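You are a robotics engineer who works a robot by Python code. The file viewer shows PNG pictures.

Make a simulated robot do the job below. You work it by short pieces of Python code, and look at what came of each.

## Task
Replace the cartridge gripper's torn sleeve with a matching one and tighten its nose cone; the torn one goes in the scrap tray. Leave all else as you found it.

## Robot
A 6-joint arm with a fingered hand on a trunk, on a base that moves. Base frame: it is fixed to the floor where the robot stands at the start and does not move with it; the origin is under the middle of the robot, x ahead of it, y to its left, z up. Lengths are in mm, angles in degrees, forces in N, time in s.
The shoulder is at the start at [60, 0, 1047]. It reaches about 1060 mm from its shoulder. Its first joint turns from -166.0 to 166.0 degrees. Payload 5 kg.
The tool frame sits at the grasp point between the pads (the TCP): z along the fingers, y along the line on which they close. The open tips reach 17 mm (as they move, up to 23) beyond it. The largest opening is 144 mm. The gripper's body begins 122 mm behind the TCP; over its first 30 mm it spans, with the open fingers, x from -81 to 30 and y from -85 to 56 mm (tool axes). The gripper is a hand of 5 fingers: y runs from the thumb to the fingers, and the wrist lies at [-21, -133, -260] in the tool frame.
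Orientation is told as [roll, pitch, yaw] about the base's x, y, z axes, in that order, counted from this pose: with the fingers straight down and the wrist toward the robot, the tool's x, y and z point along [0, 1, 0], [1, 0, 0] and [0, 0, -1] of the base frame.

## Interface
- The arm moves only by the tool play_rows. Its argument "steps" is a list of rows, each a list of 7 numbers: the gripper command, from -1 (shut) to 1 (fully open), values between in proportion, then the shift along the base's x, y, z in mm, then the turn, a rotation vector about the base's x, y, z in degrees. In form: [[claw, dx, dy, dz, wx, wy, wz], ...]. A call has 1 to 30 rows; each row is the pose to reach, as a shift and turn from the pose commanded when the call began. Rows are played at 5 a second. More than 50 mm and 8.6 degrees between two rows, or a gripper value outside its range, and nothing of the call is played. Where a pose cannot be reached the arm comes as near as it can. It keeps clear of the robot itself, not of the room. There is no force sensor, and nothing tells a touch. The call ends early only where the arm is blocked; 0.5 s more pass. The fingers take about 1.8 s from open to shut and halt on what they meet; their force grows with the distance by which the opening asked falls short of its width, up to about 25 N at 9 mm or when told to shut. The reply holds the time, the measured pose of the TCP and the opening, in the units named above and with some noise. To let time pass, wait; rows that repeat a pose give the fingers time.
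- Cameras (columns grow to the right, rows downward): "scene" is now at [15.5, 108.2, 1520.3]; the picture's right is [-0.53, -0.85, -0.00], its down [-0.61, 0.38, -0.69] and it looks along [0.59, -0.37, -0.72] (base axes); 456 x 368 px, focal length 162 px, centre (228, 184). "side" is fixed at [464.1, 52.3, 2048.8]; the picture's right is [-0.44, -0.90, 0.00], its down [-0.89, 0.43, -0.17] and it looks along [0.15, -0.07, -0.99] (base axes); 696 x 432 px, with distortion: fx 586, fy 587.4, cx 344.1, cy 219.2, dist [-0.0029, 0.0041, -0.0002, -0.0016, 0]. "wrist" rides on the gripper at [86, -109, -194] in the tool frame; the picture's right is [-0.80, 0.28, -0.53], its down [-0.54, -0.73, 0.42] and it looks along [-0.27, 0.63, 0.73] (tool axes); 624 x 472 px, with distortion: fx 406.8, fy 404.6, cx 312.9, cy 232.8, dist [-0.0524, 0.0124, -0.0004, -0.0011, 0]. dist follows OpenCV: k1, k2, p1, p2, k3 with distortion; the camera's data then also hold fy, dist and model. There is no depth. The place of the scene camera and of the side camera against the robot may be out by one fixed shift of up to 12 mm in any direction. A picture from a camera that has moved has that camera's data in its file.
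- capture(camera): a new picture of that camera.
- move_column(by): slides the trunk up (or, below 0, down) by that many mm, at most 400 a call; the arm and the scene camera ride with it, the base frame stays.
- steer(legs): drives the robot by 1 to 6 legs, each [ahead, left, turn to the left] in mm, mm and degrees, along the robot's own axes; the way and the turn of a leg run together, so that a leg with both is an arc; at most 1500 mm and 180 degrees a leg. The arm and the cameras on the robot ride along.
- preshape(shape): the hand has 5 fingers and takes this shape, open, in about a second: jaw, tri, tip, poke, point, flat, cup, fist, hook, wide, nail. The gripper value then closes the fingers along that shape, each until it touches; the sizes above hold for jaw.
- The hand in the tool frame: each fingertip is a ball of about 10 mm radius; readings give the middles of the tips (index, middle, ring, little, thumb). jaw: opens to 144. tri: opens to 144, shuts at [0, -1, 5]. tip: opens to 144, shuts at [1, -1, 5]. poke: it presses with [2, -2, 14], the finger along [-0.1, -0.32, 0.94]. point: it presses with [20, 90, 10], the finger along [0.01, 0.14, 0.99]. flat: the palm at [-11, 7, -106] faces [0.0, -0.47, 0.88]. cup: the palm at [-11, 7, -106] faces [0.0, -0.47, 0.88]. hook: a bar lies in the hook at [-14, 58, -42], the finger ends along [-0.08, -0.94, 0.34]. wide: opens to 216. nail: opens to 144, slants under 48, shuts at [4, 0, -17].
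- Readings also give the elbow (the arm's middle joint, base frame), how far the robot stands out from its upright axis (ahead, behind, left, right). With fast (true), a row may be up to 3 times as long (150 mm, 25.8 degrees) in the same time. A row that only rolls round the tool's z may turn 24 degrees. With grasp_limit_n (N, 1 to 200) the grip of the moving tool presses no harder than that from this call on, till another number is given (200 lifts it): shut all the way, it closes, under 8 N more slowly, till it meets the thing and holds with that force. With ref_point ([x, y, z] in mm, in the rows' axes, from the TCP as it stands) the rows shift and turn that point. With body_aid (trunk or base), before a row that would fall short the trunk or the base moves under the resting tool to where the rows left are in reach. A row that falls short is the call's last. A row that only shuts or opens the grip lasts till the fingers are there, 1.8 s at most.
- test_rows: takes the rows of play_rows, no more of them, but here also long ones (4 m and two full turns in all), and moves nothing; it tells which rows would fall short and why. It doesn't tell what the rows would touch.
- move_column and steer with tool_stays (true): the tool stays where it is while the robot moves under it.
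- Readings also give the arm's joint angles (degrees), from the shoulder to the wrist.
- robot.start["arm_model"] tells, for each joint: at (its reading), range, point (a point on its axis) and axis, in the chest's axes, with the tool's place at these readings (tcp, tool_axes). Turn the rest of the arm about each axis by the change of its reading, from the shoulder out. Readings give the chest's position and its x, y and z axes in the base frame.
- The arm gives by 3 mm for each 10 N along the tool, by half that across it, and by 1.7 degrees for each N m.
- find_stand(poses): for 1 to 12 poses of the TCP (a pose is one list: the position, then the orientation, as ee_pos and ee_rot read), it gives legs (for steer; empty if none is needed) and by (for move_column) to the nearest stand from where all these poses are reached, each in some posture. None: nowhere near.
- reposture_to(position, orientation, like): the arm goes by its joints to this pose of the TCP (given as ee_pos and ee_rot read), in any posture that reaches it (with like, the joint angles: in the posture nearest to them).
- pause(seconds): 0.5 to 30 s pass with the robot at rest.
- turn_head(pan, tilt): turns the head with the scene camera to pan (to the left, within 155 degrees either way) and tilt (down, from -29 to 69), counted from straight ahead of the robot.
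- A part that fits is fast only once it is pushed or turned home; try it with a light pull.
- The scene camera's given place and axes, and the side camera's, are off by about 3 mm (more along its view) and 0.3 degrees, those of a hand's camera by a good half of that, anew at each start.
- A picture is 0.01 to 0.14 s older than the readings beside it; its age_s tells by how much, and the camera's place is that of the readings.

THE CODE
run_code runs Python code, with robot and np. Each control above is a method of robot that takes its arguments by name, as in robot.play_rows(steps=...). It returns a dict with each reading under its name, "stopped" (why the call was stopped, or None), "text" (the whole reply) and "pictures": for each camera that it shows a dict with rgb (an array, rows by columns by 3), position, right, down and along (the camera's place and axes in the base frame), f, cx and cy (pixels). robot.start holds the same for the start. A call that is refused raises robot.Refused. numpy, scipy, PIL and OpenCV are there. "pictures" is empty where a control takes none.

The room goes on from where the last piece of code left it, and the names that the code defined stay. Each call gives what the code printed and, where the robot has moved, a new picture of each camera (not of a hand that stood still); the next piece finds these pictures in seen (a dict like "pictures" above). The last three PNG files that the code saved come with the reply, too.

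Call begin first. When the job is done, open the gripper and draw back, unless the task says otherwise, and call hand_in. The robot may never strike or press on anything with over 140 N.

Request:
begin()

```text
The code runs in /workdir/runs/start0.
time: 0.0
ee_pos: [385.0, -335.0, 1126.1]
ee_rot: [0.0, 0.0, 0.0]
opening: 143.7
shape: jaw
fingertips: [[8.5, 80.4, 4.8], [-15.8, 82.1, 6.6], [-39.2, 82.5, -0.2], [-61.2, 80.0, -26.2], [-0.1, -82.8, 2.7]]
joint angles: [61.7, -7.6, 0.0, 105.2, 12.6, 79.4, -93.9]
elbow: [54.9, 7.8, 1401.9]
trunk travel left (down, up): [-456.0, 134.0]
robot x, y, heading: [0.5, -4.5, -0.0]
stands out: [492.0, 319.0, 319.0, 423.0]
chest position: [-0.2, -0.0, 1047.0]
chest axes: [[1.0, 0.0, -0.0002], [0.0, 1.0, 0.0004], [0.0002, -0.0004, 1.0]]
head pan, tilt: [-32.0, 46.1]
at 0 s; pictures: scene, wrist, side
```

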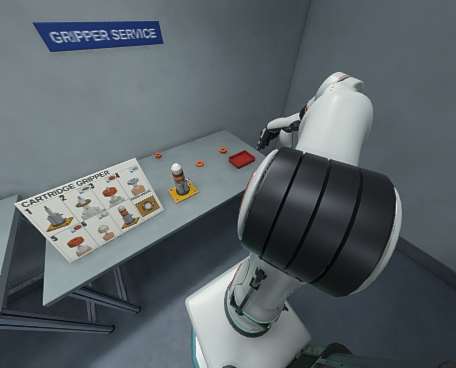

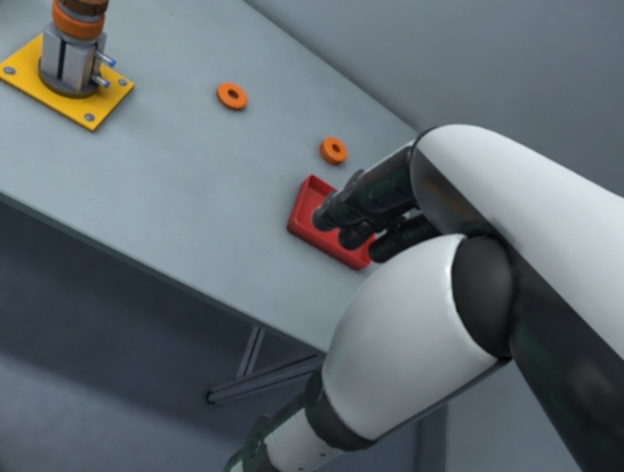

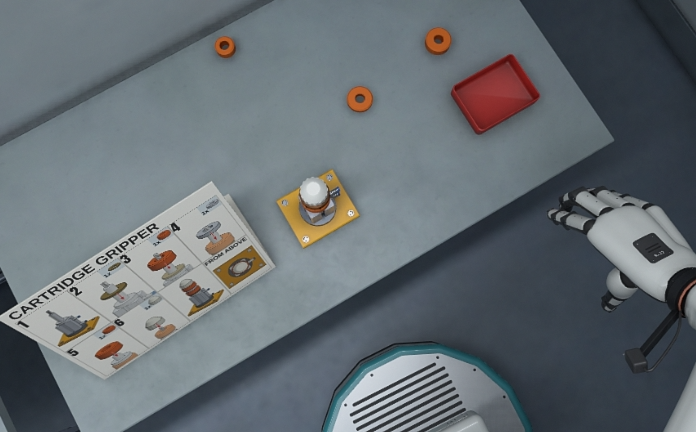

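```python
from PIL import Image
import cv2, json
print(robot.start.keys())
for k,v in robot.start.items():
    if k not in('pictures',): print(k, v if k!='text' else '')
P=robot.start['pictures']
for c in P:
    print(c,{k:v for k,v in P[c].items() if k!='rgb'})
def zoom(pic,box,s,name):
    im=Image.fromarray(pic['rgb'] if isinstance(pic,dict) else pic).crop(box)
    im=im.resize((int(im.width*s),int(im.height*s)),Image.BICUBIC)
    im.save(name)
zoom(P['side'],(0,170,290,390),4,'a.png')
zoom(P['scene'],(10,140,270,270),5,'b.png')
zoom(P['side'],(200,10,560,260),3.5,'c.png')
```

```text
dict_keys(['stopped', 'text', 'time', 'ee_pos', 'ee_rot', 'opening', 'shape', 'fingertips', 'joint angles', 'elbow', 'trunk travel left (down, up)', 'robot x, y, heading', 'stands out', 'chest position', 'chest axes', 'head pan, tilt', 'pictures', 'arm_model'])
stopped None
text 
time 0.0
ee_pos [385.0, -335.0, 1126.1]
ee_rot [0.0, 0.0, 0.0]
opening 143.7
shape jaw
fingertips [[8.5, 80.4, 4.8], [-15.8, 82.1, 6.6], [-39.2, 82.5, -0.2], [-61.2, 80.0, -26.2], [-0.1, -82.8, 2.7]]
joint angles [61.7, -7.6, 0.0, 105.2, 12.6, 79.4, -93.9]
elbow [54.9, 7.8, 1401.9]
trunk travel left (down, up) [-456.0, 134.0]
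robot x, y, heading [0.5, -4.5, -0.0]
stands out [492.0, 319.0, 319.0, 423.0]
chest position [-0.2, -0.0, 1047.0]
chest axes [[1.0, 0.0, -0.0002], [0.0, 1.0, 0.0004], [0.0002, -0.0004, 1.0]]
head pan, tilt [-32.0, 46.1]
arm_model {'at': [61.73, -7.65, 0.0, 105.24, 12.55, 79.4, -93.85], 'range': [[-164.0, 164.0], [-84.0, 118.0], [0.0, 0.0], [2.0, 147.0], [-164.0, 164.0], [-164.0, 164.0], [-172.0, 172.0]], 'point': [[59.9, 0.3, -171.4], [59.8, 0.4, 0.3], [53.1, 12.9, 105.4], [55.8, 7.8, 356.0], [119.9, -111.3, 377.5], [250.9, -354.9, 340.8], [293.1, -354.9, 284.9]], 'axis': [[0.0002, -0.0004, -1.0], [0.8807, 0.4737, 0.0], [0.0, 0.0, 0.0], [0.8807, 0.4737, 0.0], [0.4696, -0.873, -0.1317], [0.991, -0.0581, 0.1206], [0.6019, -0.0003, -0.7986]], 'slides': [False, False, False, False, False, False, False], 'tcp': [384.3, -333.7, 80.6], 'tool_axes': [[0.0, 1.0, -0.0004], [1.0, 0.0, 0.0001], [0.0001, -0.0004, -1.0]]}
scene {'position': array([  15.5,  108.2, 1520.3]), 'right': array([-5.304e-01, -8.478e-01, -2.000e-04]), 'down': array([-0.6109,  0.3824, -0.6932]), 'along': array([ 0.5878, -0.3675, -0.7207]), 'f': 161.5, 'cx': 228.0, 'cy': 184.0, 'age_s': 0.028}
wrist {'position': array([ 275.8, -249.8, 1320.3]), 'right': array([ 0.2831, -0.7963,  0.5345]), 'down': array([-0.7255, -0.5424, -0.4236]), 'along': array([ 0.6273, -0.2679, -0.7313]), 'f': 406.8, 'cx': 312.9, 'cy': 232.8, 'fy': 404.6, 'dist': array([-0.0524,  0.0124, -0.0004, -0.0011,  0.    ]), 'model': 'radial', 'age_s': 0.024}
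side {'position': array([ 464.1,   52.3, 2048.8]), 'right': array([-0.4368, -0.8996,  0.    ]), 'down': array([-0.8869,  0.4307, -0.167 ]), 'along': array([ 0.1502, -0.0729, -0.986 ]), 'f': 586.0, 'cx': 344.1, 'cy': 219.2, 'fy': 587.4, 'dist': array([-0.0029,  0.0041, -0.0002, -0.0016,  0.    ]), 'model': 'radial', 'age_s': 0.023}
at 0 s; pictures: a.png, b.png, c.png
```

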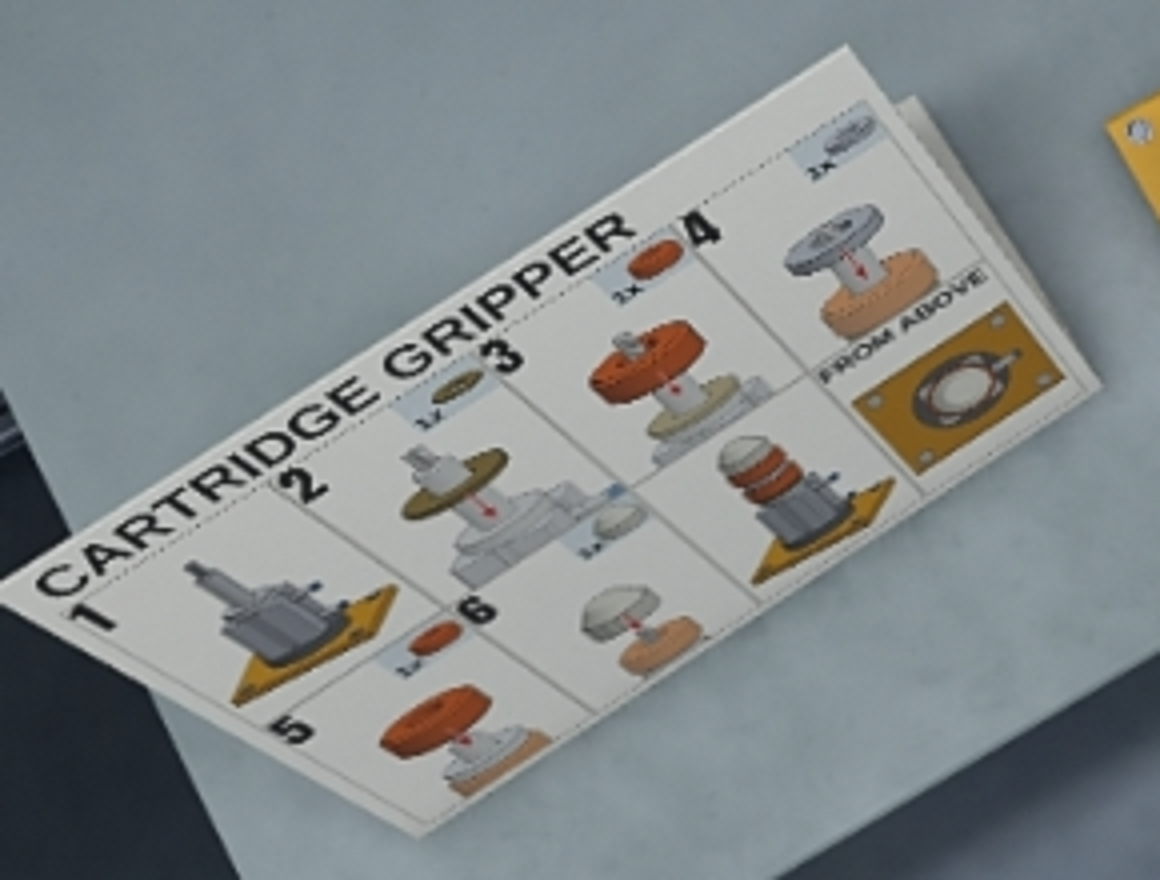

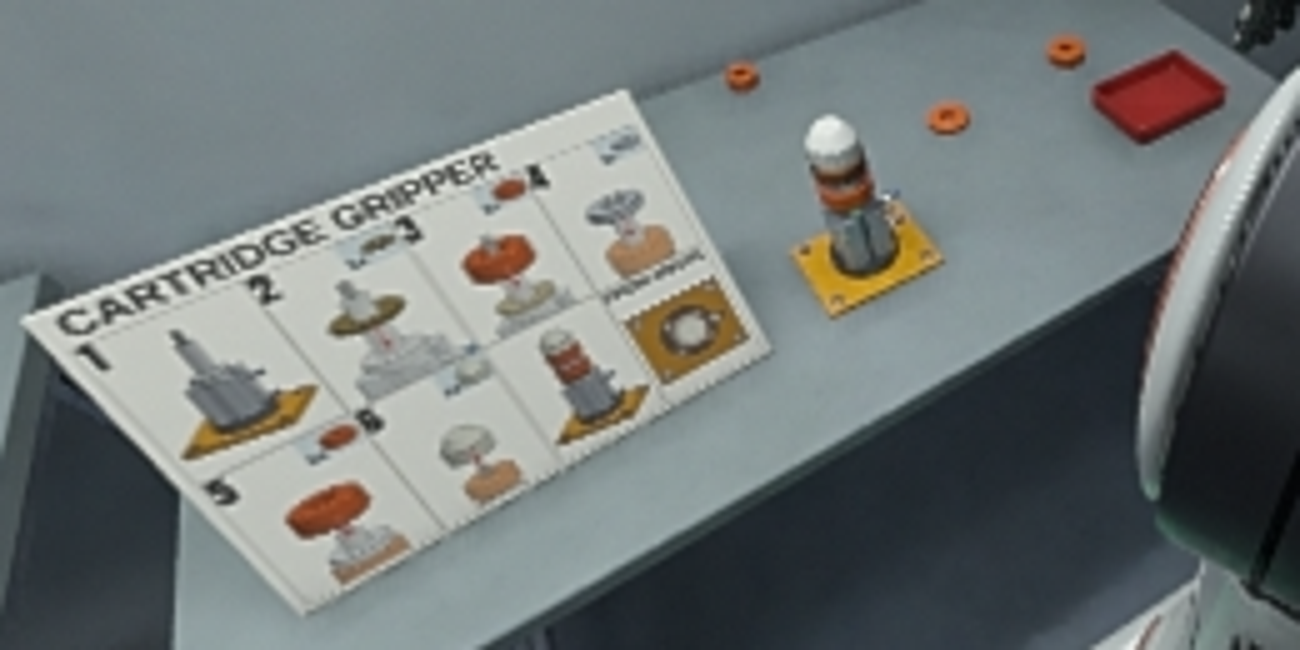

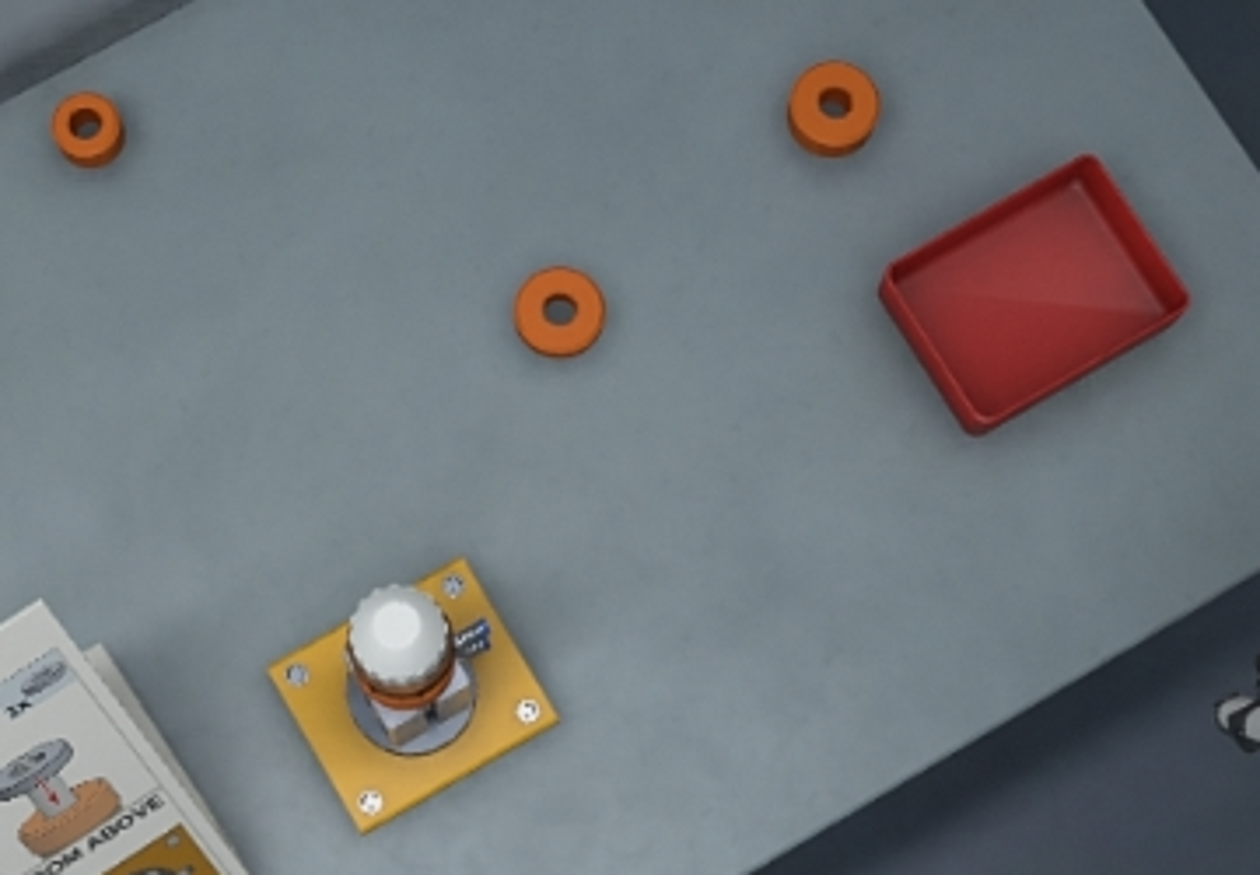

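```python
from scipy.spatial.transform import Rotation as Rot
def camR(p): 
    R=np.array([p['right'],p['down'],p['along']],float)
    u,s,vt=np.linalg.svd(R); return u@vt
def Kd(p):
    K=np.array([[p['f'],0,p['cx']],[0,p.get('fy',p['f']),p['cy']],[0,0,1.]])
    d=np.array(p.get('dist',np.zeros(5)),float); return K,d
def ray(p,uv):
    K,d=Kd(p)
    n=cv2.undistortPoints(np.array([[uv]],float),K,d)[0,0]
    v=camR(p).T@np.array([n[0],n[1],1.]); return np.array(p['position'],float),v/np.linalg.norm(v)
def proj(p,X):
    K,d=Kd(p); X=np.atleast_2d(np.array(X,float))
    Xc=(X-p['position'])@camR(p).T
    return cv2.projectPoints(Xc,np.zeros(3),np.zeros(3),K,d)[0][:,0]
def onz(p,uv,z):
    o,v=ray(p,uv); return o+v*(z-o[2])/v[2]
def tri(*obs):
    A=np.zeros((3,3));b=np.zeros(3);rs=[ray(p,uv) for p,uv in obs]
    for o,v in rs:
        M=np.eye(3)-np.outer(v,v);A+=M;b+=M@o
    X=np.linalg.solve(A,b)
    return X,[round(float(np.linalg.norm(np.cross(X-o,v))),1) for o,v in rs]
np.set_printoptions(precision=1,suppress=True)
S,W,C=P['side'],P['wrist'],P['scene']
print('mid',tri((S,(360,98.5)),(W,(233,94)),(C,(199.6,163.3))))
print('right',tri((S,(438.5,39.3)),(W,(335,147.5)),(C,(223,149.6))))
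print('left',tri((S,(224.6,45.3)),(C,(158.3,154.6))))
print('cone',tri((S,(313.5,188)),(C,(175.8,165))))
print('bolt',tri((S,(351,213)),(W,(89.5,118)),))
print('bolt',tri((S,(329.5,177.3)),(W,(122.5,82.5)),))
print('bolt',tri((S,(306,239)),(W,(9,70.5)),))
zoom(W,(0,0,400,280),3,'a.png')
```

```text
mid (array([ 882.3, -193.1,  805.1]), [2.6, 4.3, 5.5])
right (array([ 927.4, -412.1,  814.1]), [2.2, 3.8, 5.1])
left (array([1128.4,   26.1,  807.7]), [3.4, 3.4])
cone (array([701.5,  -3.3, 993.1]), [2.8, 2.8])
bolt (array([659.9, -59.9, 805.4]), [1.2, 1.2])
bolt (array([751. , -52.6, 807.3]), [1.6, 1.6])
bolt (array([650.6,  51.9, 808.3]), [0.6, 0.6])
at 0 s; pictures: a.png
```

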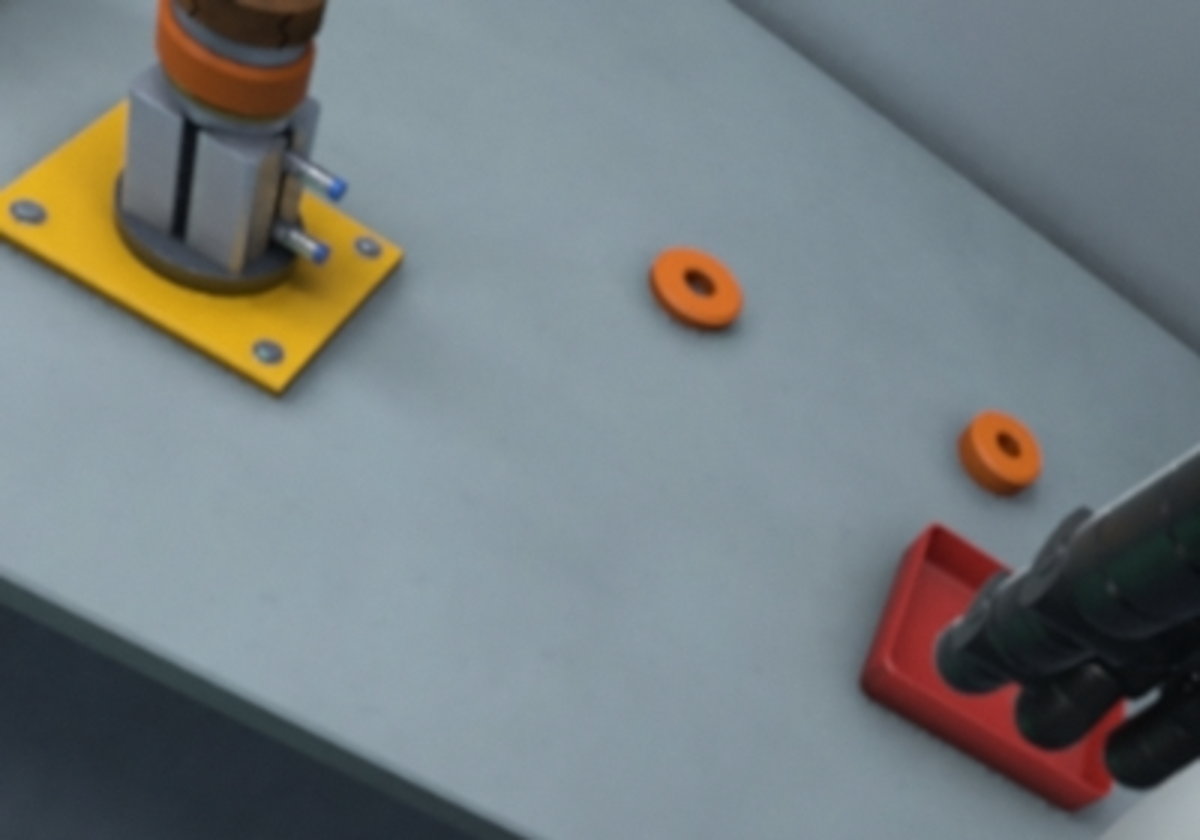

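```python
for n,uv in dict(tblFR=(613,140),tblF2=(160,408),tblR=(520,0),tblB=(0,146),tblB2=(262,8),tblL=(85,432),cardb1=(275,266),cardb2=(106,379),cardback=(228,194),
    pl1=(276.5,200.5),pl2=(332.5,169.5),pl3=(360,215),pl4=(303.5,248)).items():
    print(n,onz(S,uv,797))
for uv in [(451,93),(511,54),(540,96),(478,135)]: print('tray',onz(S,uv,820))
print('cardtop',tri((S,(211.5,181)),(C,(135.3,158))),tri((S,(-1,316)),(C,(14.5,204))))
AM=robot.start['arm_model']
R0=np.array([[0,1,0],[1,0,0],[0,0,-1.]]).T
def rpy2R(r): return Rot.from_euler('xyz',r,degrees=True).as_matrix()@R0
def R2rpy(R): return Rot.from_matrix(R@R0.T).as_euler('xyz',degrees=True)
def fk(q,full=False):
    Rr=np.eye(3);t=np.zeros(3);pts=[]
    for i in range(7):
        a=np.array(AM['axis'][i]);p=np.array(AM['point'][i])
        pts.append(Rr@p+t)
        if np.linalg.norm(a)<.5: continue
        Ri=Rot.from_rotvec(a/np.linalg.norm(a)*np.radians(q[i]-AM['at'][i])).as_matrix()
        t=Rr@(p-Ri@p)+t; Rr=Rr@Ri
    P_=Rr@np.array(AM['tcp'])+t; R_=Rr@np.array(AM['tool_axes']).T
    return (P_,R_,pts) if full else (P_,R_)
print(fk(AM['at']))
print(robot.test_rows(steps=[[1,250,300,0,0,0,0]])['text'])
print(robot.find_stand(poses=[[700,0,960,0,0,0],[700,0,1060,0,0,0],[927,-412,810,0,0,0],[882,-193,810,0,0,0],[800,-450,830,0,0,0]]))
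```

```text
tblFR [ 553.8 -655.8  797. ]
tblF2 [466.8 470.9 797. ]
tblR [ 938.6 -631.5  797. ]
tblB [1133.8  571.7  797. ]
tblB2 [1180.7  -85.5  797. ]
tblL [490.2 626.5 797. ]
cardb1 [628.3 136.7 797. ]
cardb2 [568.8 548.8 797. ]
cardback [815.4 163.2 797. ]
pl1 [756.2  74.1 797. ]
pl2 [765.4 -65.6 797. ]
pl3 [648.  -75.3 797. ]
pl4 [636.6  65.5 797. ]
tray [ 801.8 -374.3  820. ]
tray [ 824.3 -537.8  820. ]
tray [ 709.8 -548.2  820. ]
tray [ 690.8 -382.7  820. ]
cardtop (array([ 777.4,  154.7, 1052.2]), [2.3, 2.3]) (array([ 720.4,  571.8, 1051.7]), [1.4, 1.4])
(array([ 384.3, -333.7,   80.6]), array([[ 0.,  1.,  0.],
       [ 1.,  0., -0.],
       [-0.,  0., -1.]]))
every row is in reach
fingertips at the last pose, as now bent (base frame): [[715.0, -25.0, 1123.0], [716.0, -50.0, 1122.0], [717.0, -73.0, 1128.0], [714.0, -95.0, 1154.0], [551.0, -34.0, 1125.0]]
{'stopped': None, 'text': 'legs: [[225.0, -75.0, 0.0]]\nby: 0.0', 'legs': [[225.0, -75.0, 0.0]], 'by': 0.0, 'pictures': {}}
at 0 s; pictures: scene, wrist, side
```

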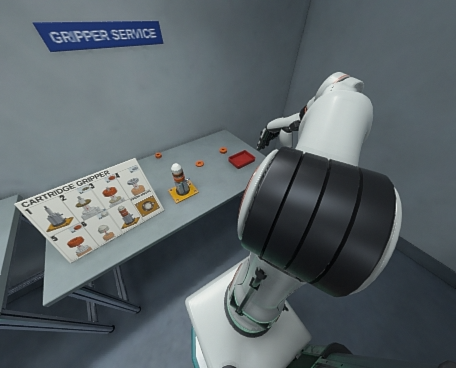

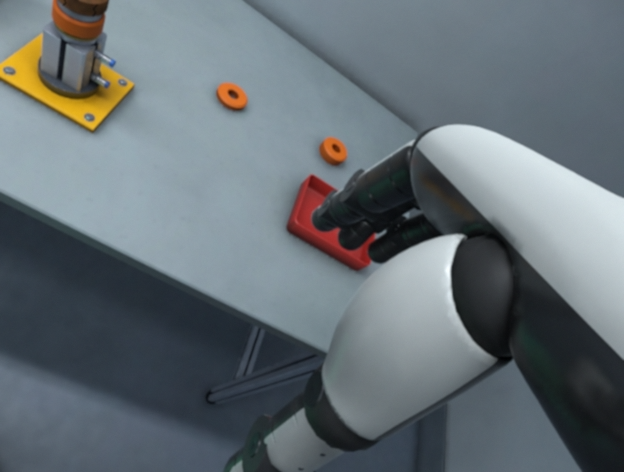

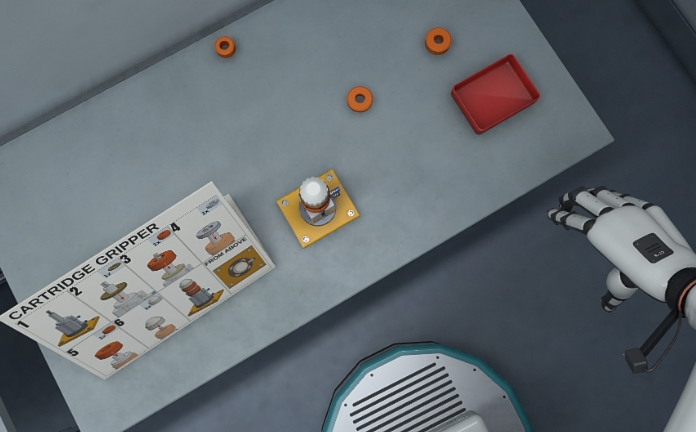

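```python
st={'P':np.array(robot.start['ee_pos'],float),'R':rpy2R(robot.start['ee_rot']),'g':1.0,'last':robot.start}
def show(r):
    print('t',r['time'],'pos',r['ee_pos'],'rot',r['ee_rot'],'open',r['opening'],'stopped',r['stopped'],'q',r['joint angles'])
def sync(r):
    st['P']=np.array(r['ee_pos'],float);st['R']=rpy2R(r['ee_rot']);st['last']=r
def mkrows(P,R,g,mm,deg,P0=None,R0_=None):
    P0=st['P'] if P0 is None else P0; Ra=st['R'] if R0_ is None else R0_
    d=np.array(P,float)-P0; w=Rot.from_matrix(R@Ra.T).as_rotvec(degrees=True)
    n=int(max(1,np.ceil(np.linalg.norm(d)/mm),np.ceil(np.linalg.norm(w)/deg)))
    return [(P0+d*k/n,Rot.from_rotvec(w*k/n,degrees=True).as_matrix()@Ra,g) for k in range(1,n+1)]
def rel(poses):
    return [[float(g)]+[float(x) for x in (p-st['P'])]+[float(x) for x in Rot.from_matrix(R@st['R'].T).as_rotvec(degrees=True)] for p,R,g in poses]
def play(poses,verbose=True,**kw):
    for i in range(0,len(poses),30):
        ch=poses[i:i+30]
        r=robot.play_rows(steps=rel(ch),**kw)
        st['last']=r; st['g']=ch[-1][2]
        if r['stopped']:
            print('STOPPED',r['text']); sync(r); return r
        st['P'],st['R']=np.array(ch[-1][0],float),ch[-1][1]
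    if verbose:
        show(r)
        print('   err',np.array(r['ee_pos'])-st['P'],Rot.from_matrix(rpy2R(r['ee_rot'])@st['R'].T).as_rotvec(degrees=True))
    return r
def go(P=None,rpy=None,g=None,mm=30,deg=6,R=None,hold=0,**kw):
    P=st['P'] if P is None else np.array(P,float)
    R=(st['R'] if rpy is None else rpy2R(rpy)) if R is None else R
    g=st['g'] if g is None else g
    ps=mkrows(P,R,g,mm,deg); ps+= [ps[-1]]*hold
    return play(ps,**kw)
def test(P,rpy=None,R=None):
    R=rpy2R(rpy) if R is None else R
    t=robot.test_rows(steps=rel([(np.array(P,float),R,st['g'])]))['text']; print(t); return t
def cap(c):
    r=robot.capture(camera=c); return r['pictures'][c]
test([560,-130,1040],[0,-25,0])
```

```text
every row is in reach
fingertips at the last pose, as now bent (base frame): [[635.0, -120.0, 1071.0], [636.0, -145.0, 1071.0], [635.0, -168.0, 1076.0], [621.0, -190.0, 1099.0], [486.0, -129.0, 1004.0]]
at 0 s; pictures: scene, wrist, side
```

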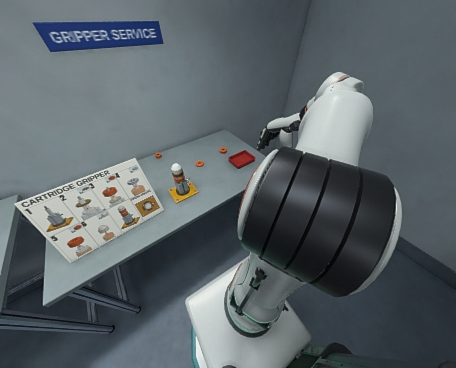

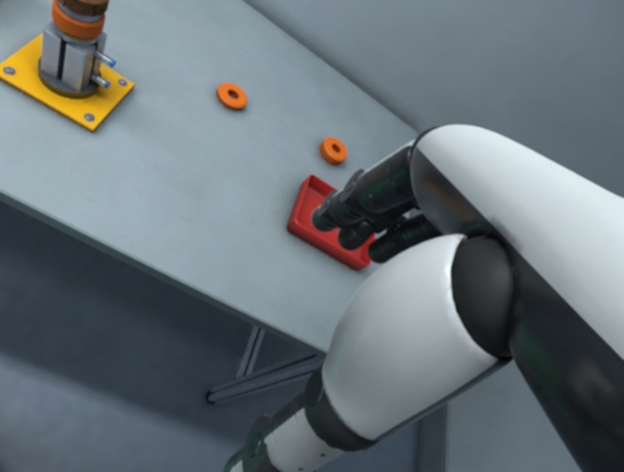

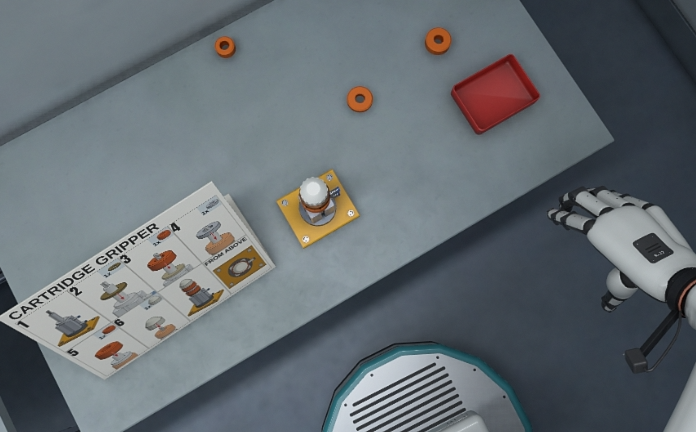

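```python
r=go([640,-140,1000],[0,-20,0])
V1=r['pictures']['wrist'] if 'wrist' in r['pictures'] else cap('wrist')
print(r['text'])
```

```text
t 3.5 pos [641.8, -140.7, 1003.9] rot [0.1, -20.0, 0.0] open 143.5 stopped None q [23.8, -0.1, 0.0, 124.3, 81.3, 23.0, -106.2]
   err [ 1.8 -0.7  3.9] [ 0.1 -0.   0. ]
time: 3.5
ee_pos: [641.8, -140.7, 1003.9]
ee_rot: [0.1, -20.0, 0.0]
opening: 143.5
shape: jaw
fingertips: [[8.5, 80.4, 4.8], [-15.8, 82.1, 6.6], [-39.2, 82.5, -0.2], [-60.5, 79.6, -27.4], [-0.1, -82.8, 2.7]]
joint angles: [23.8, -0.1, 0.0, 124.3, 81.3, 23.0, -106.2]
elbow: [95.1, -14.8, 1401.0]
joints allow a turn about the tool's z of: [110.0, -100.0]
trunk travel left (down, up): [-456.0, 134.0]
robot x, y, heading: [0.5, -4.5, -0.0]
stands out: [737.0, 319.0, 319.0, 319.0]
chest position: [0.3, 0.4, 1047.0]
chest axes: [[1.0, 0.0001, -0.0007], [-0.0001, 1.0, 0.0], [0.0007, 0.0, 1.0]]
head pan, tilt: [-32.0, 46.1]
at 4 s; pictures: scene, wrist, side
```

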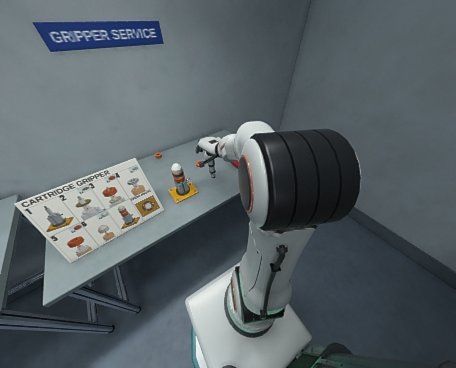

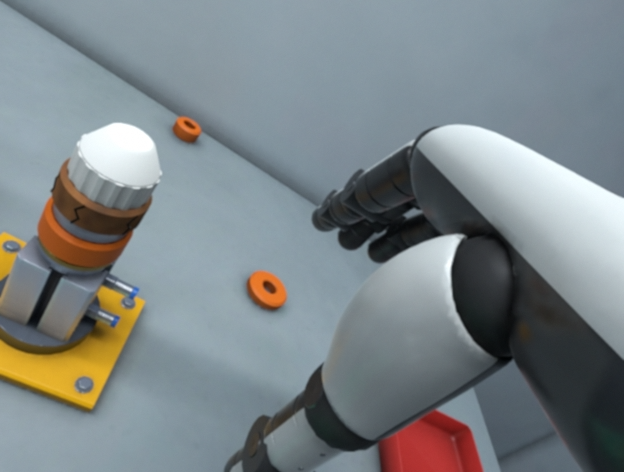

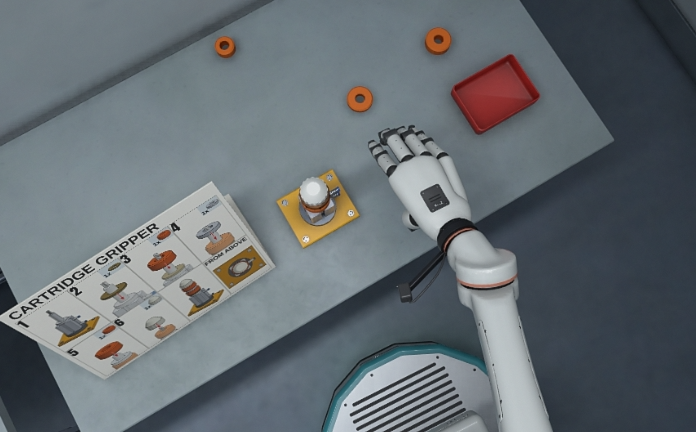

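```python
r=robot.pause(seconds=0.5); show(r); sync(r)
V1=cap('wrist')
zoom(V1,(0,100,220,420),4,'a.png')
r=go([620,60,1130],[0,-20,15],hold=2)
V2=cap('wrist')
zoom(V2,(0,0,624,472),2,'b.png')
```

```text
t 4.0 pos [641.9, -140.6, 1004.0] rot [0.1, -20.0, 0.0] open 143.5 stopped None q [23.8, -0.1, 0.0, 124.3, 81.4, 23.0, -106.2]
t 6.4 pos [618.7, 60.3, 1126.2] rot [-0.2, -20.0, 15.2] open 143.5 stopped None q [2.4, -14.2, 0.0, 119.9, 32.3, 27.1, -53.5]
   err [-1.3  0.3 -3.8] [-0.2 -0.   0.1]
at 6 s; pictures: scene, wrist, side, a.png, b.png
```

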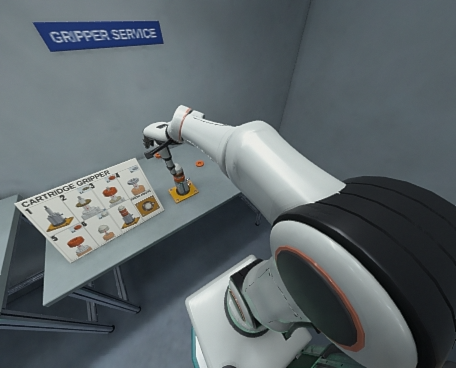

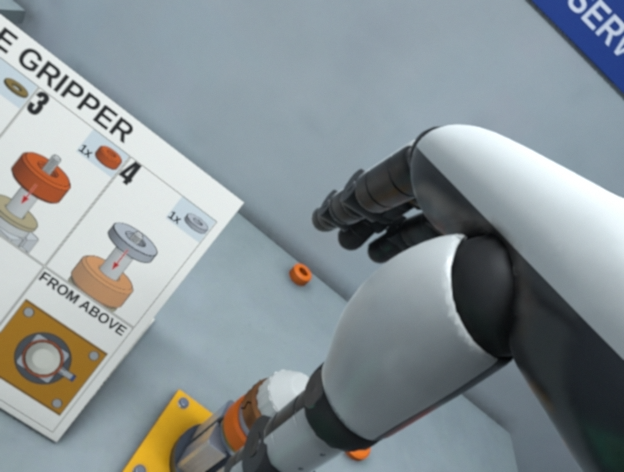

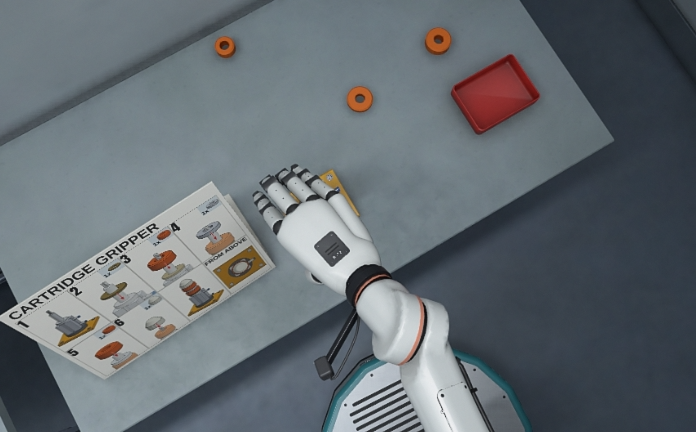

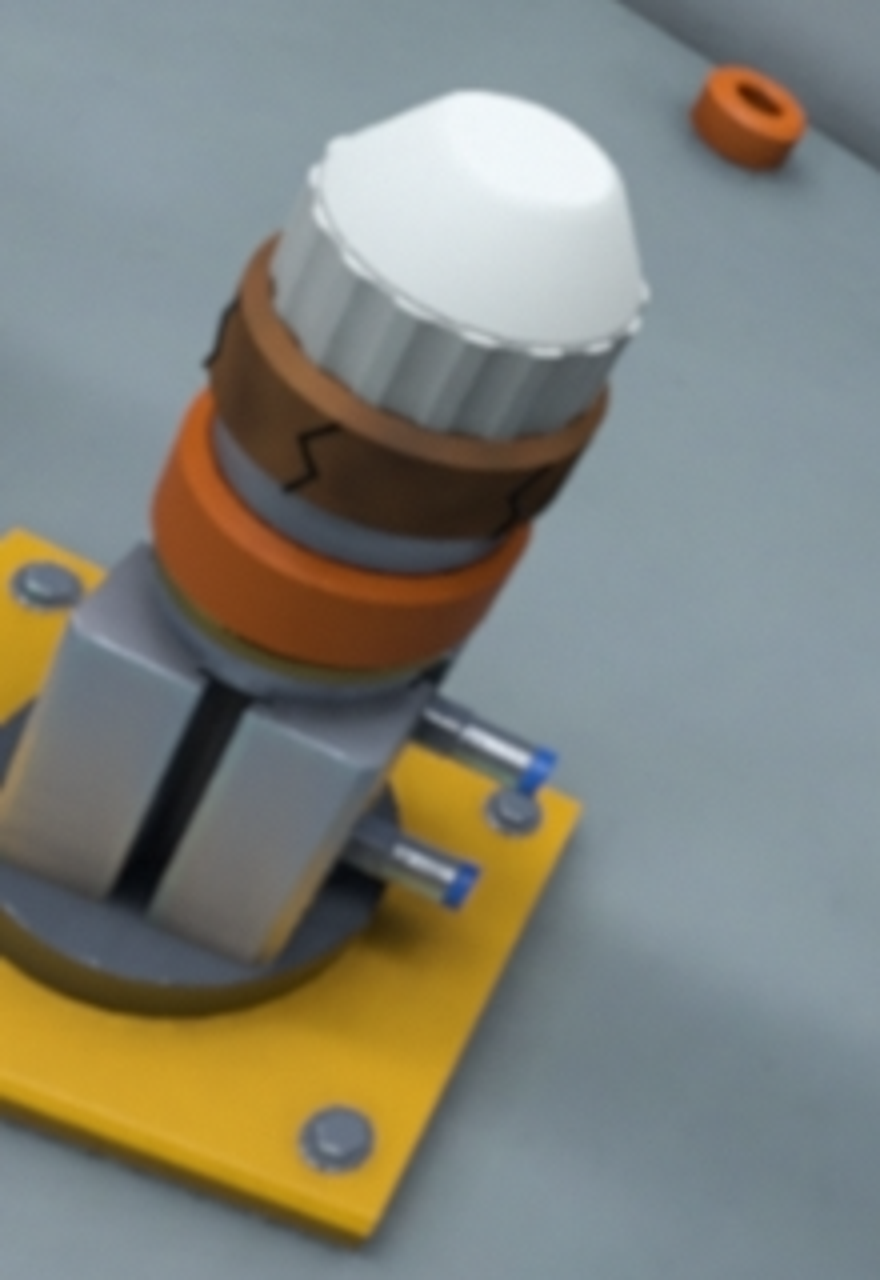

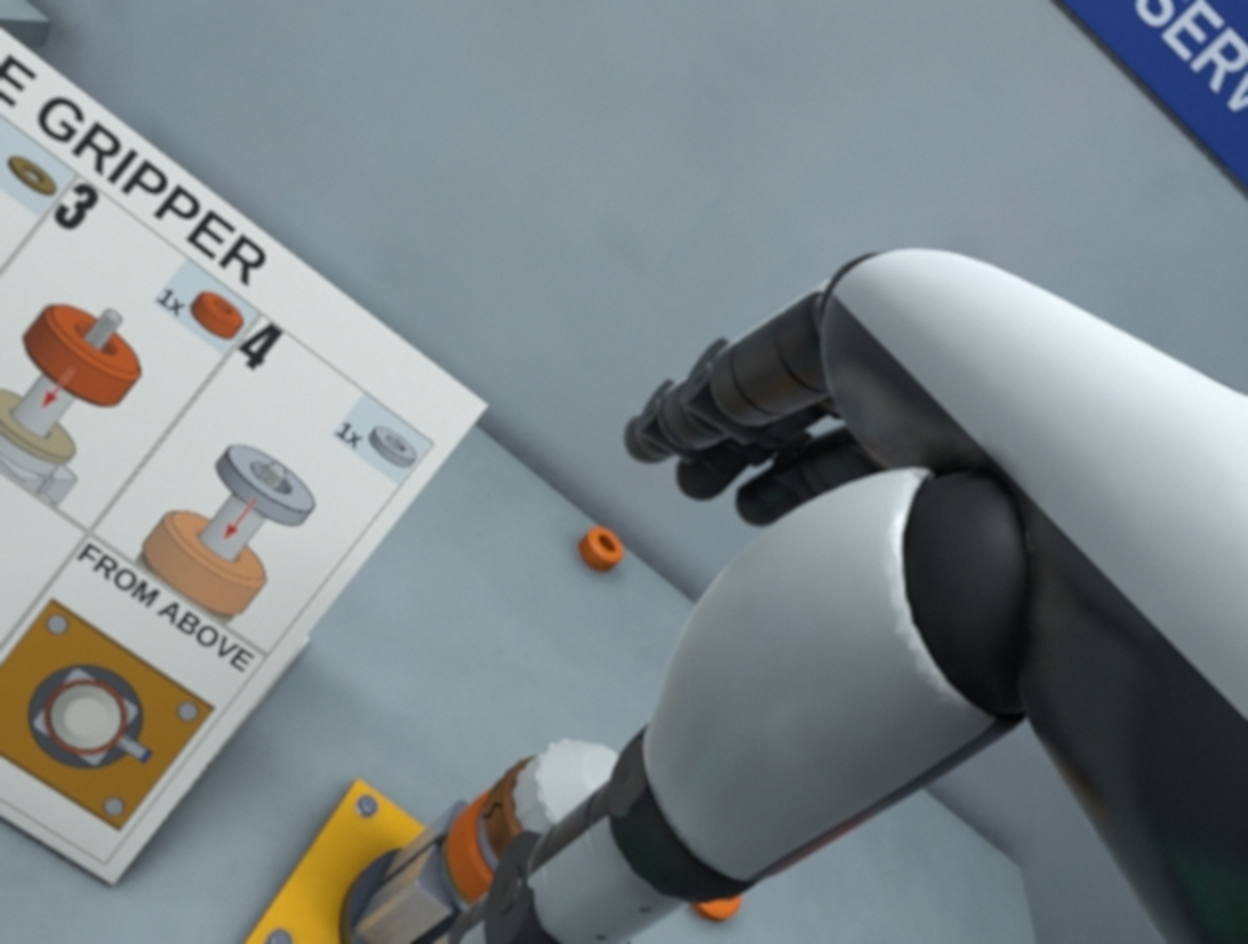

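```python
st['P']=np.array([618.1,60.6,1126.0])
r=go([560,250,1120],[0,-15,20],hold=2)
V3=cap('wrist')
zoom(V3,(0,0,400,472),3,'b.png')
```

```text
t 8.9 pos [560.3, 252.4, 1119.6] rot [-0.1, -14.9, 19.9] open 143.5 stopped None q [-27.2, -13.6, 0.0, 117.8, -21.3, 28.8, 9.9]
   err [ 0.3  2.4 -0.4] [-0.1  0.1 -0.1]
at 9 s; pictures: scene, wrist, side, b.png
```

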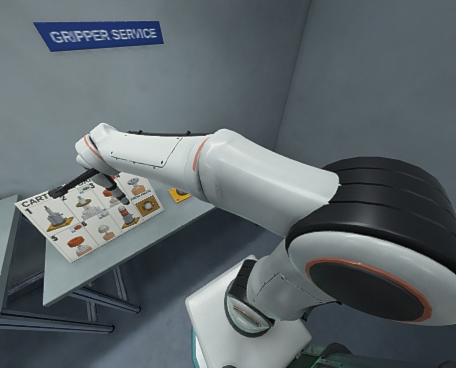

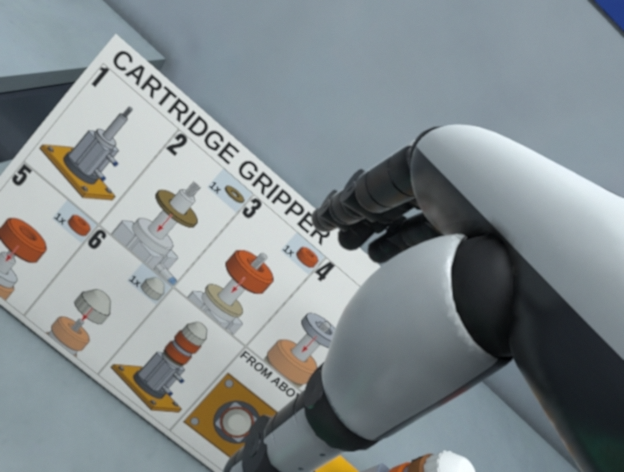

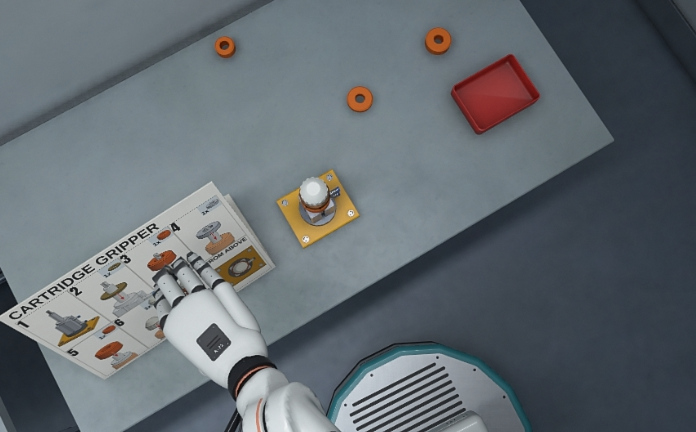

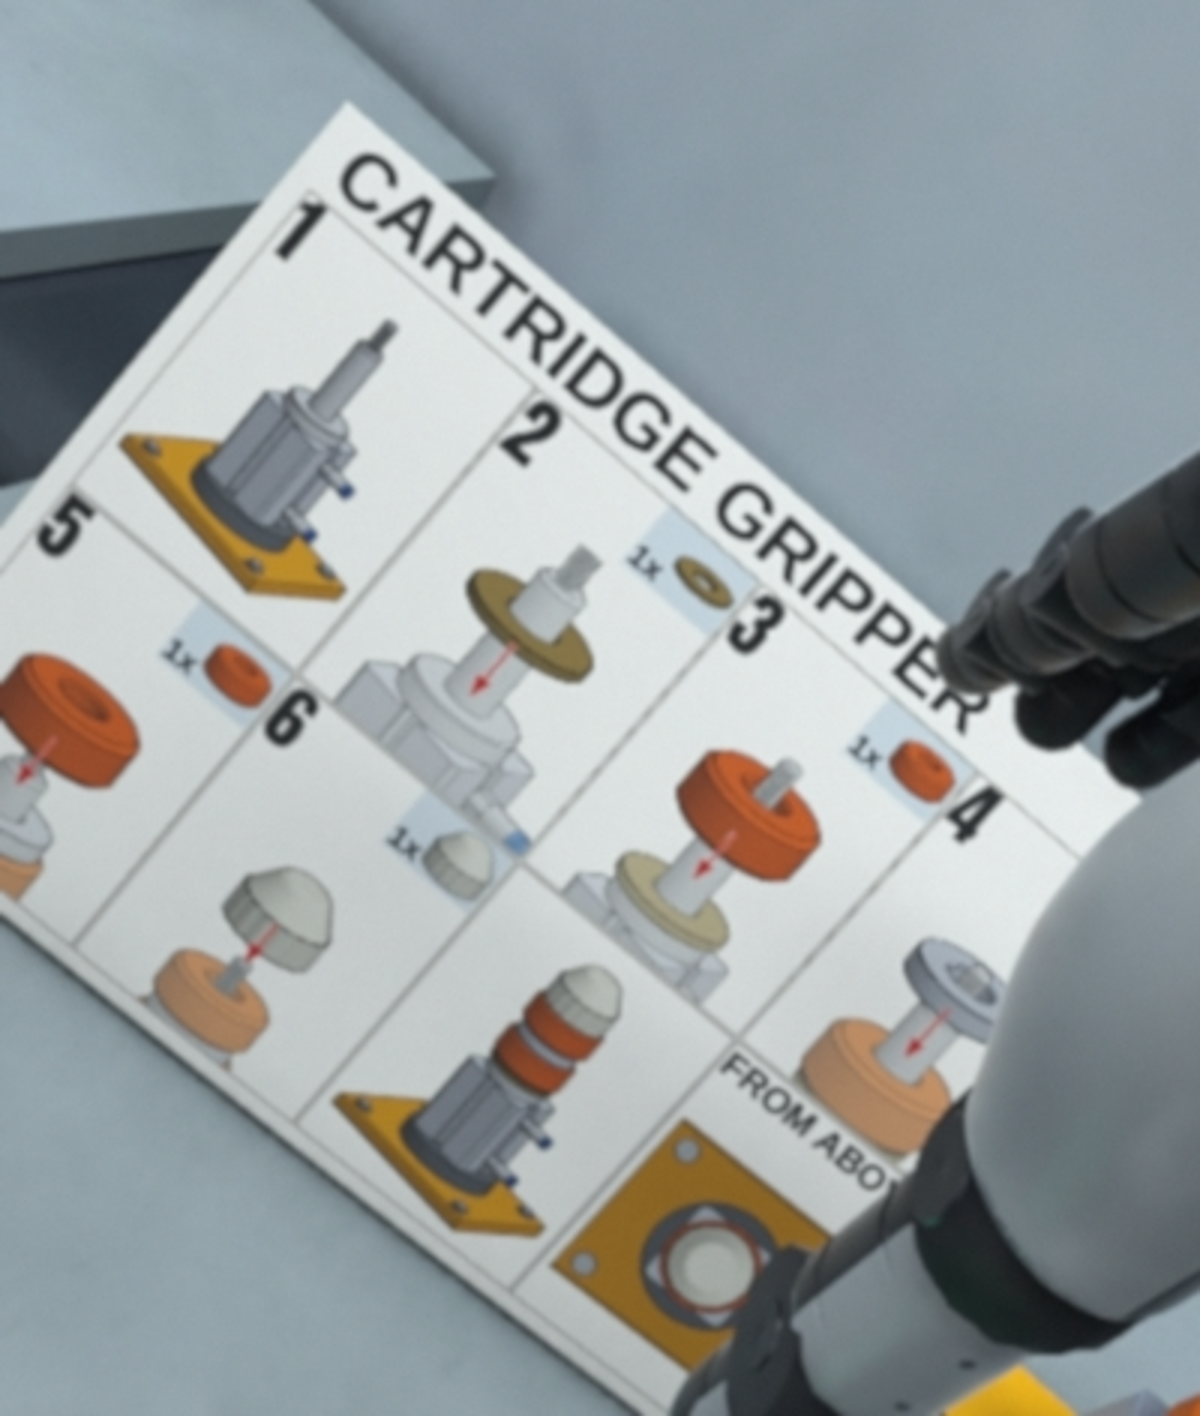

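```python
r=go([560,-60,1130],[0,-10,0],hold=1)
from scipy.optimize import least_squares
idx=[0,1,3,4,5,6]
lo=np.array([AM['range'][i][0] for i in idx]);hi=np.array([AM['range'][i][1] for i in idx])
def ik(P,R,q0,chest):
    def f(x):
        q=np.zeros(7);q[idx]=x
        p,r_=fk(q)
        return np.r_[p+chest-P,Rot.from_matrix(r_@R.T).as_rotvec(degrees=True)*5]
    s=least_squares(f,np.clip(np.array(q0)[idx],lo+.01,hi-.01),bounds=(lo,hi),max_nfev=60)
    q=np.zeros(7);q[idx]=s.x
    return q,np.linalg.norm(s.fun)
print(fk(r['joint angles'])[0]+np.array(r['chest position']),r['ee_pos'])
qs=r['joint angles']
for chest in ([0,0,1047],[120,-150,1047],[150,-200,1047],[150,-200,950]):
    chest=np.array(chest,float);print('chest',chest)
    for name,P_,yaw in [('sleeve',[927,-412,810],0),('sleeve',[927,-412,810],-25),('mid',[882,-193,810],0),('tray',[755,-460,840],-20),('park',[680,-230,810],0)]:
        q,e=ik(np.array(P_),rpy2R([0,0,yaw]),qs,chest);print(name,yaw,q,round(e,1))
    for sg in (1,-1):
        q=qs
        for yaw in range(0,sg*121,sg*30):
            q,e=ik(np.array([700,0,965]),rpy2R([0,0,yaw]),q,chest);print('cone',yaw,q,round(e,1))
```

```text
t 12.2 pos [560.8, -58.2, 1133.1] rot [-0.3, -10.2, 0.2] open 143.5 stopped None q [13.8, -19.2, 0.0, 118.6, 6.7, 41.2, -34.7]
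   err [0.8 1.8 3.1] [-0.3 -0.2  0.1]
[ 559.4  -58.8 1133.8] [560.8, -58.2, 1133.1]
chest [   0.    0. 1047.]
sleeve 0 [ 30.2  83.3   0.   11.8   8.7  53.3 -53.2] 62.0
sleeve -25 [ 26.9  83.1   0.   11.8 -11.8  49.3 -14.8] 44.5
mid 0 [ 17.3  60.4   0.   51.8   8.9  39.  -39.9] 0.0
tray -20 [ 37.7  55.9   0.   55.5   8.6  40.  -40.4] 0.0
park 0 [ 27.3  32.6   0.  100.9  46.7  23.6 -79.2] 0.0
cone 0 [  2.5  14.3   0.  103.2  -4.   29.6 -12.6] 0.0
cone 30 [  9.1  19.6   0.   96.1  24.1  46.5 -74.4] 0.0
cone 60 [  12.1   29.5    0.    81.5   19.6   73.8 -109.7] 0.0
cone 90 [  11.4   42.3    0.    61.2    3.7  103.9 -139.7] 0.0
cone 120 [   7.9   53.3    0.    42.3  -18.9  132.1 -172. ] 14.6
cone 0 [  2.5  14.3   0.  103.2  -4.   29.6 -12.6] 0.0
cone -30 [ -5.3  15.7   0.  101.4 -46.5  42.7  48.2] 0.0
cone -60 [-10.6  23.1   0.   91.1 -60.5  69.8  71.1] 0.0
cone -90 [-12.1  34.3   0.   74.1 -66.8  99.   80.2] 0.0
cone -120 [-10.3  47.9   0.   51.7 -76.5 131.9  80.8] 0.0
chest [ 120. -150. 1047.]
sleeve 0 [ 24.8  51.2   0.   68.4  21.9  34.4 -56.4] 0.0
sleeve -25 [ 20.1  48.    0.   74.1 -14.4  24.5   5.4] 0.0
mid 0 [  6.5  35.8   0.   95.5  14.7  14.5 -26.8] 0.0
tray -20 [ 32.8  26.9   0.  105.   29.2  16.2 -46.8] 0.0
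park 0 [  15.5   12.4    0.   132.8   94.    10.8 -112. ] 0.0
cone 0 [-18.3  -0.7   0.  121.4 -33.2  30.   30.5] 0.0
cone 30 [ -8.8   1.3   0.  119.3  20.4  31.6 -50.9] 0.0
cone 60 [ -2.8   9.2   0.  109.9  28.4  55.7 -98.1] 0.0
cone 90 [  -1.7   19.5    0.    96.2   16.9   81.4 -128.2] 0.0
cone 120 [  -4.2   29.8    0.    81.1   -0.8  106.3 -156.4] 0.0
cone 0 [-18.3  -0.7   0.  121.4 -33.2  30.   30.5] 0.0
cone -30 [-26.6   4.4   0.  115.6 -58.1  54.4  69.4] 0.0
cone -60 [-30.3  13.8   0.  103.9 -63.4  80.9  84.6] 0.0
cone -90 [-29.5  24.4   0.   89.1 -65.  105.7  93.6] 0.0
cone -120 [-25.9  34.    0.   74.5 -66.4 128.7 100.8] 0.0
chest [ 150. -200. 1047.]
sleeve 0 [ 21.8  43.6   0.   81.9  27.7  26.9 -56.8] 0.0
sleeve -25 [ 16.6  41.3   0.   86.  -22.5  19.4  18.7] 0.0
mid 0 [  1.6  31.5   0.  102.8   3.7  10.2 -10. ] 0.0
tray -20 [ 29.6  20.3   0.  115.2  33.7  11.3 -46.7] 0.0
park 0 [   8.7    7.4    0.   139.6  123.     7.4 -133.9] 0.0
cone 0 [-26.5  -2.    0.  122.9 -41.9  34.   42.8] 0.0
cone 30 [-16.5  -1.5   0.  122.4  12.9  28.1 -36.3] 0.0
cone 60 [ -9.4   5.5   0.  114.4  29.6  50.3 -91.4] 0.0
cone 90 [  -7.4   15.6    0.   101.5   20.2   75.9 -123. ] 0.0
cone 120 [  -9.3   25.9    0.    86.9    3.6  100.4 -150.8] 0.0
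cone 0 [-26.5  -2.    0.  122.9 -41.9  34.   42.8] 0.0
cone -30 [-34.2   4.3   0.  115.7 -60.1  59.9  74. ] 0.0
cone -60 [-36.9  14.2   0.  103.3 -63.7  85.8  87.5] 0.0
cone -90 [-35.4  24.6   0.   88.8 -64.7 109.7  96.2] 0.0
cone -120 [-31.2  33.6   0.   75.2 -65.1 131.  104.2] 0.0
chest [ 150. -200.  950.]
sleeve 0 [ 21.8  36.5   0.   79.   15.5  37.1 -48.8] 0.0
sleeve -25 [ 16.6  33.9   0.   83.1 -19.1  30.9   8.9] 0.0
mid 0 [  1.6  22.9   0.  100.1  -3.   23.2  -9.7] 0.0
tray -20 [ 29.7  11.5   0.  111.3   9.8  24.8 -29. ] 0.0
park 0 [  8.7  -5.8   0.  136.2  18.3  16.1 -32.7] 0.0
cone 0 [-26.5  -7.2   0.  113.9 -36.5  48.6  27.2] 0.0
cone 30 [-16.5  -6.7   0.  113.4   1.9  43.9 -32.8] 0.0
cone 60 [ -9.4   0.7   0.  105.7  18.3  62.9 -83.9] 0.0
cone 90 [  -7.4   11.5    0.    92.9   12.5   88.2 -118.9] 0.0
cone 120 [  -9.3   22.7    0.    77.8   -3.6  114.7 -150.8] 0.0
cone 0 [-26.5  -7.2   0.  113.9 -36.5  48.6  27.2] 0.0
cone -30 [-34.2  -0.5   0.  107.  -58.1  72.3  59.3] 0.0
cone -60 [-36.9  10.    0.   94.7 -67.4  99.   74. ] 0.0
cone -90 [-35.4  21.3   0.   79.8 -74.3 125.8  81.1] 0.0
cone -120 [-31.2  31.3   0.   65.1 -85.8 156.   80.9] 0.0
at 12 s; pictures: scene, wrist, side
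```

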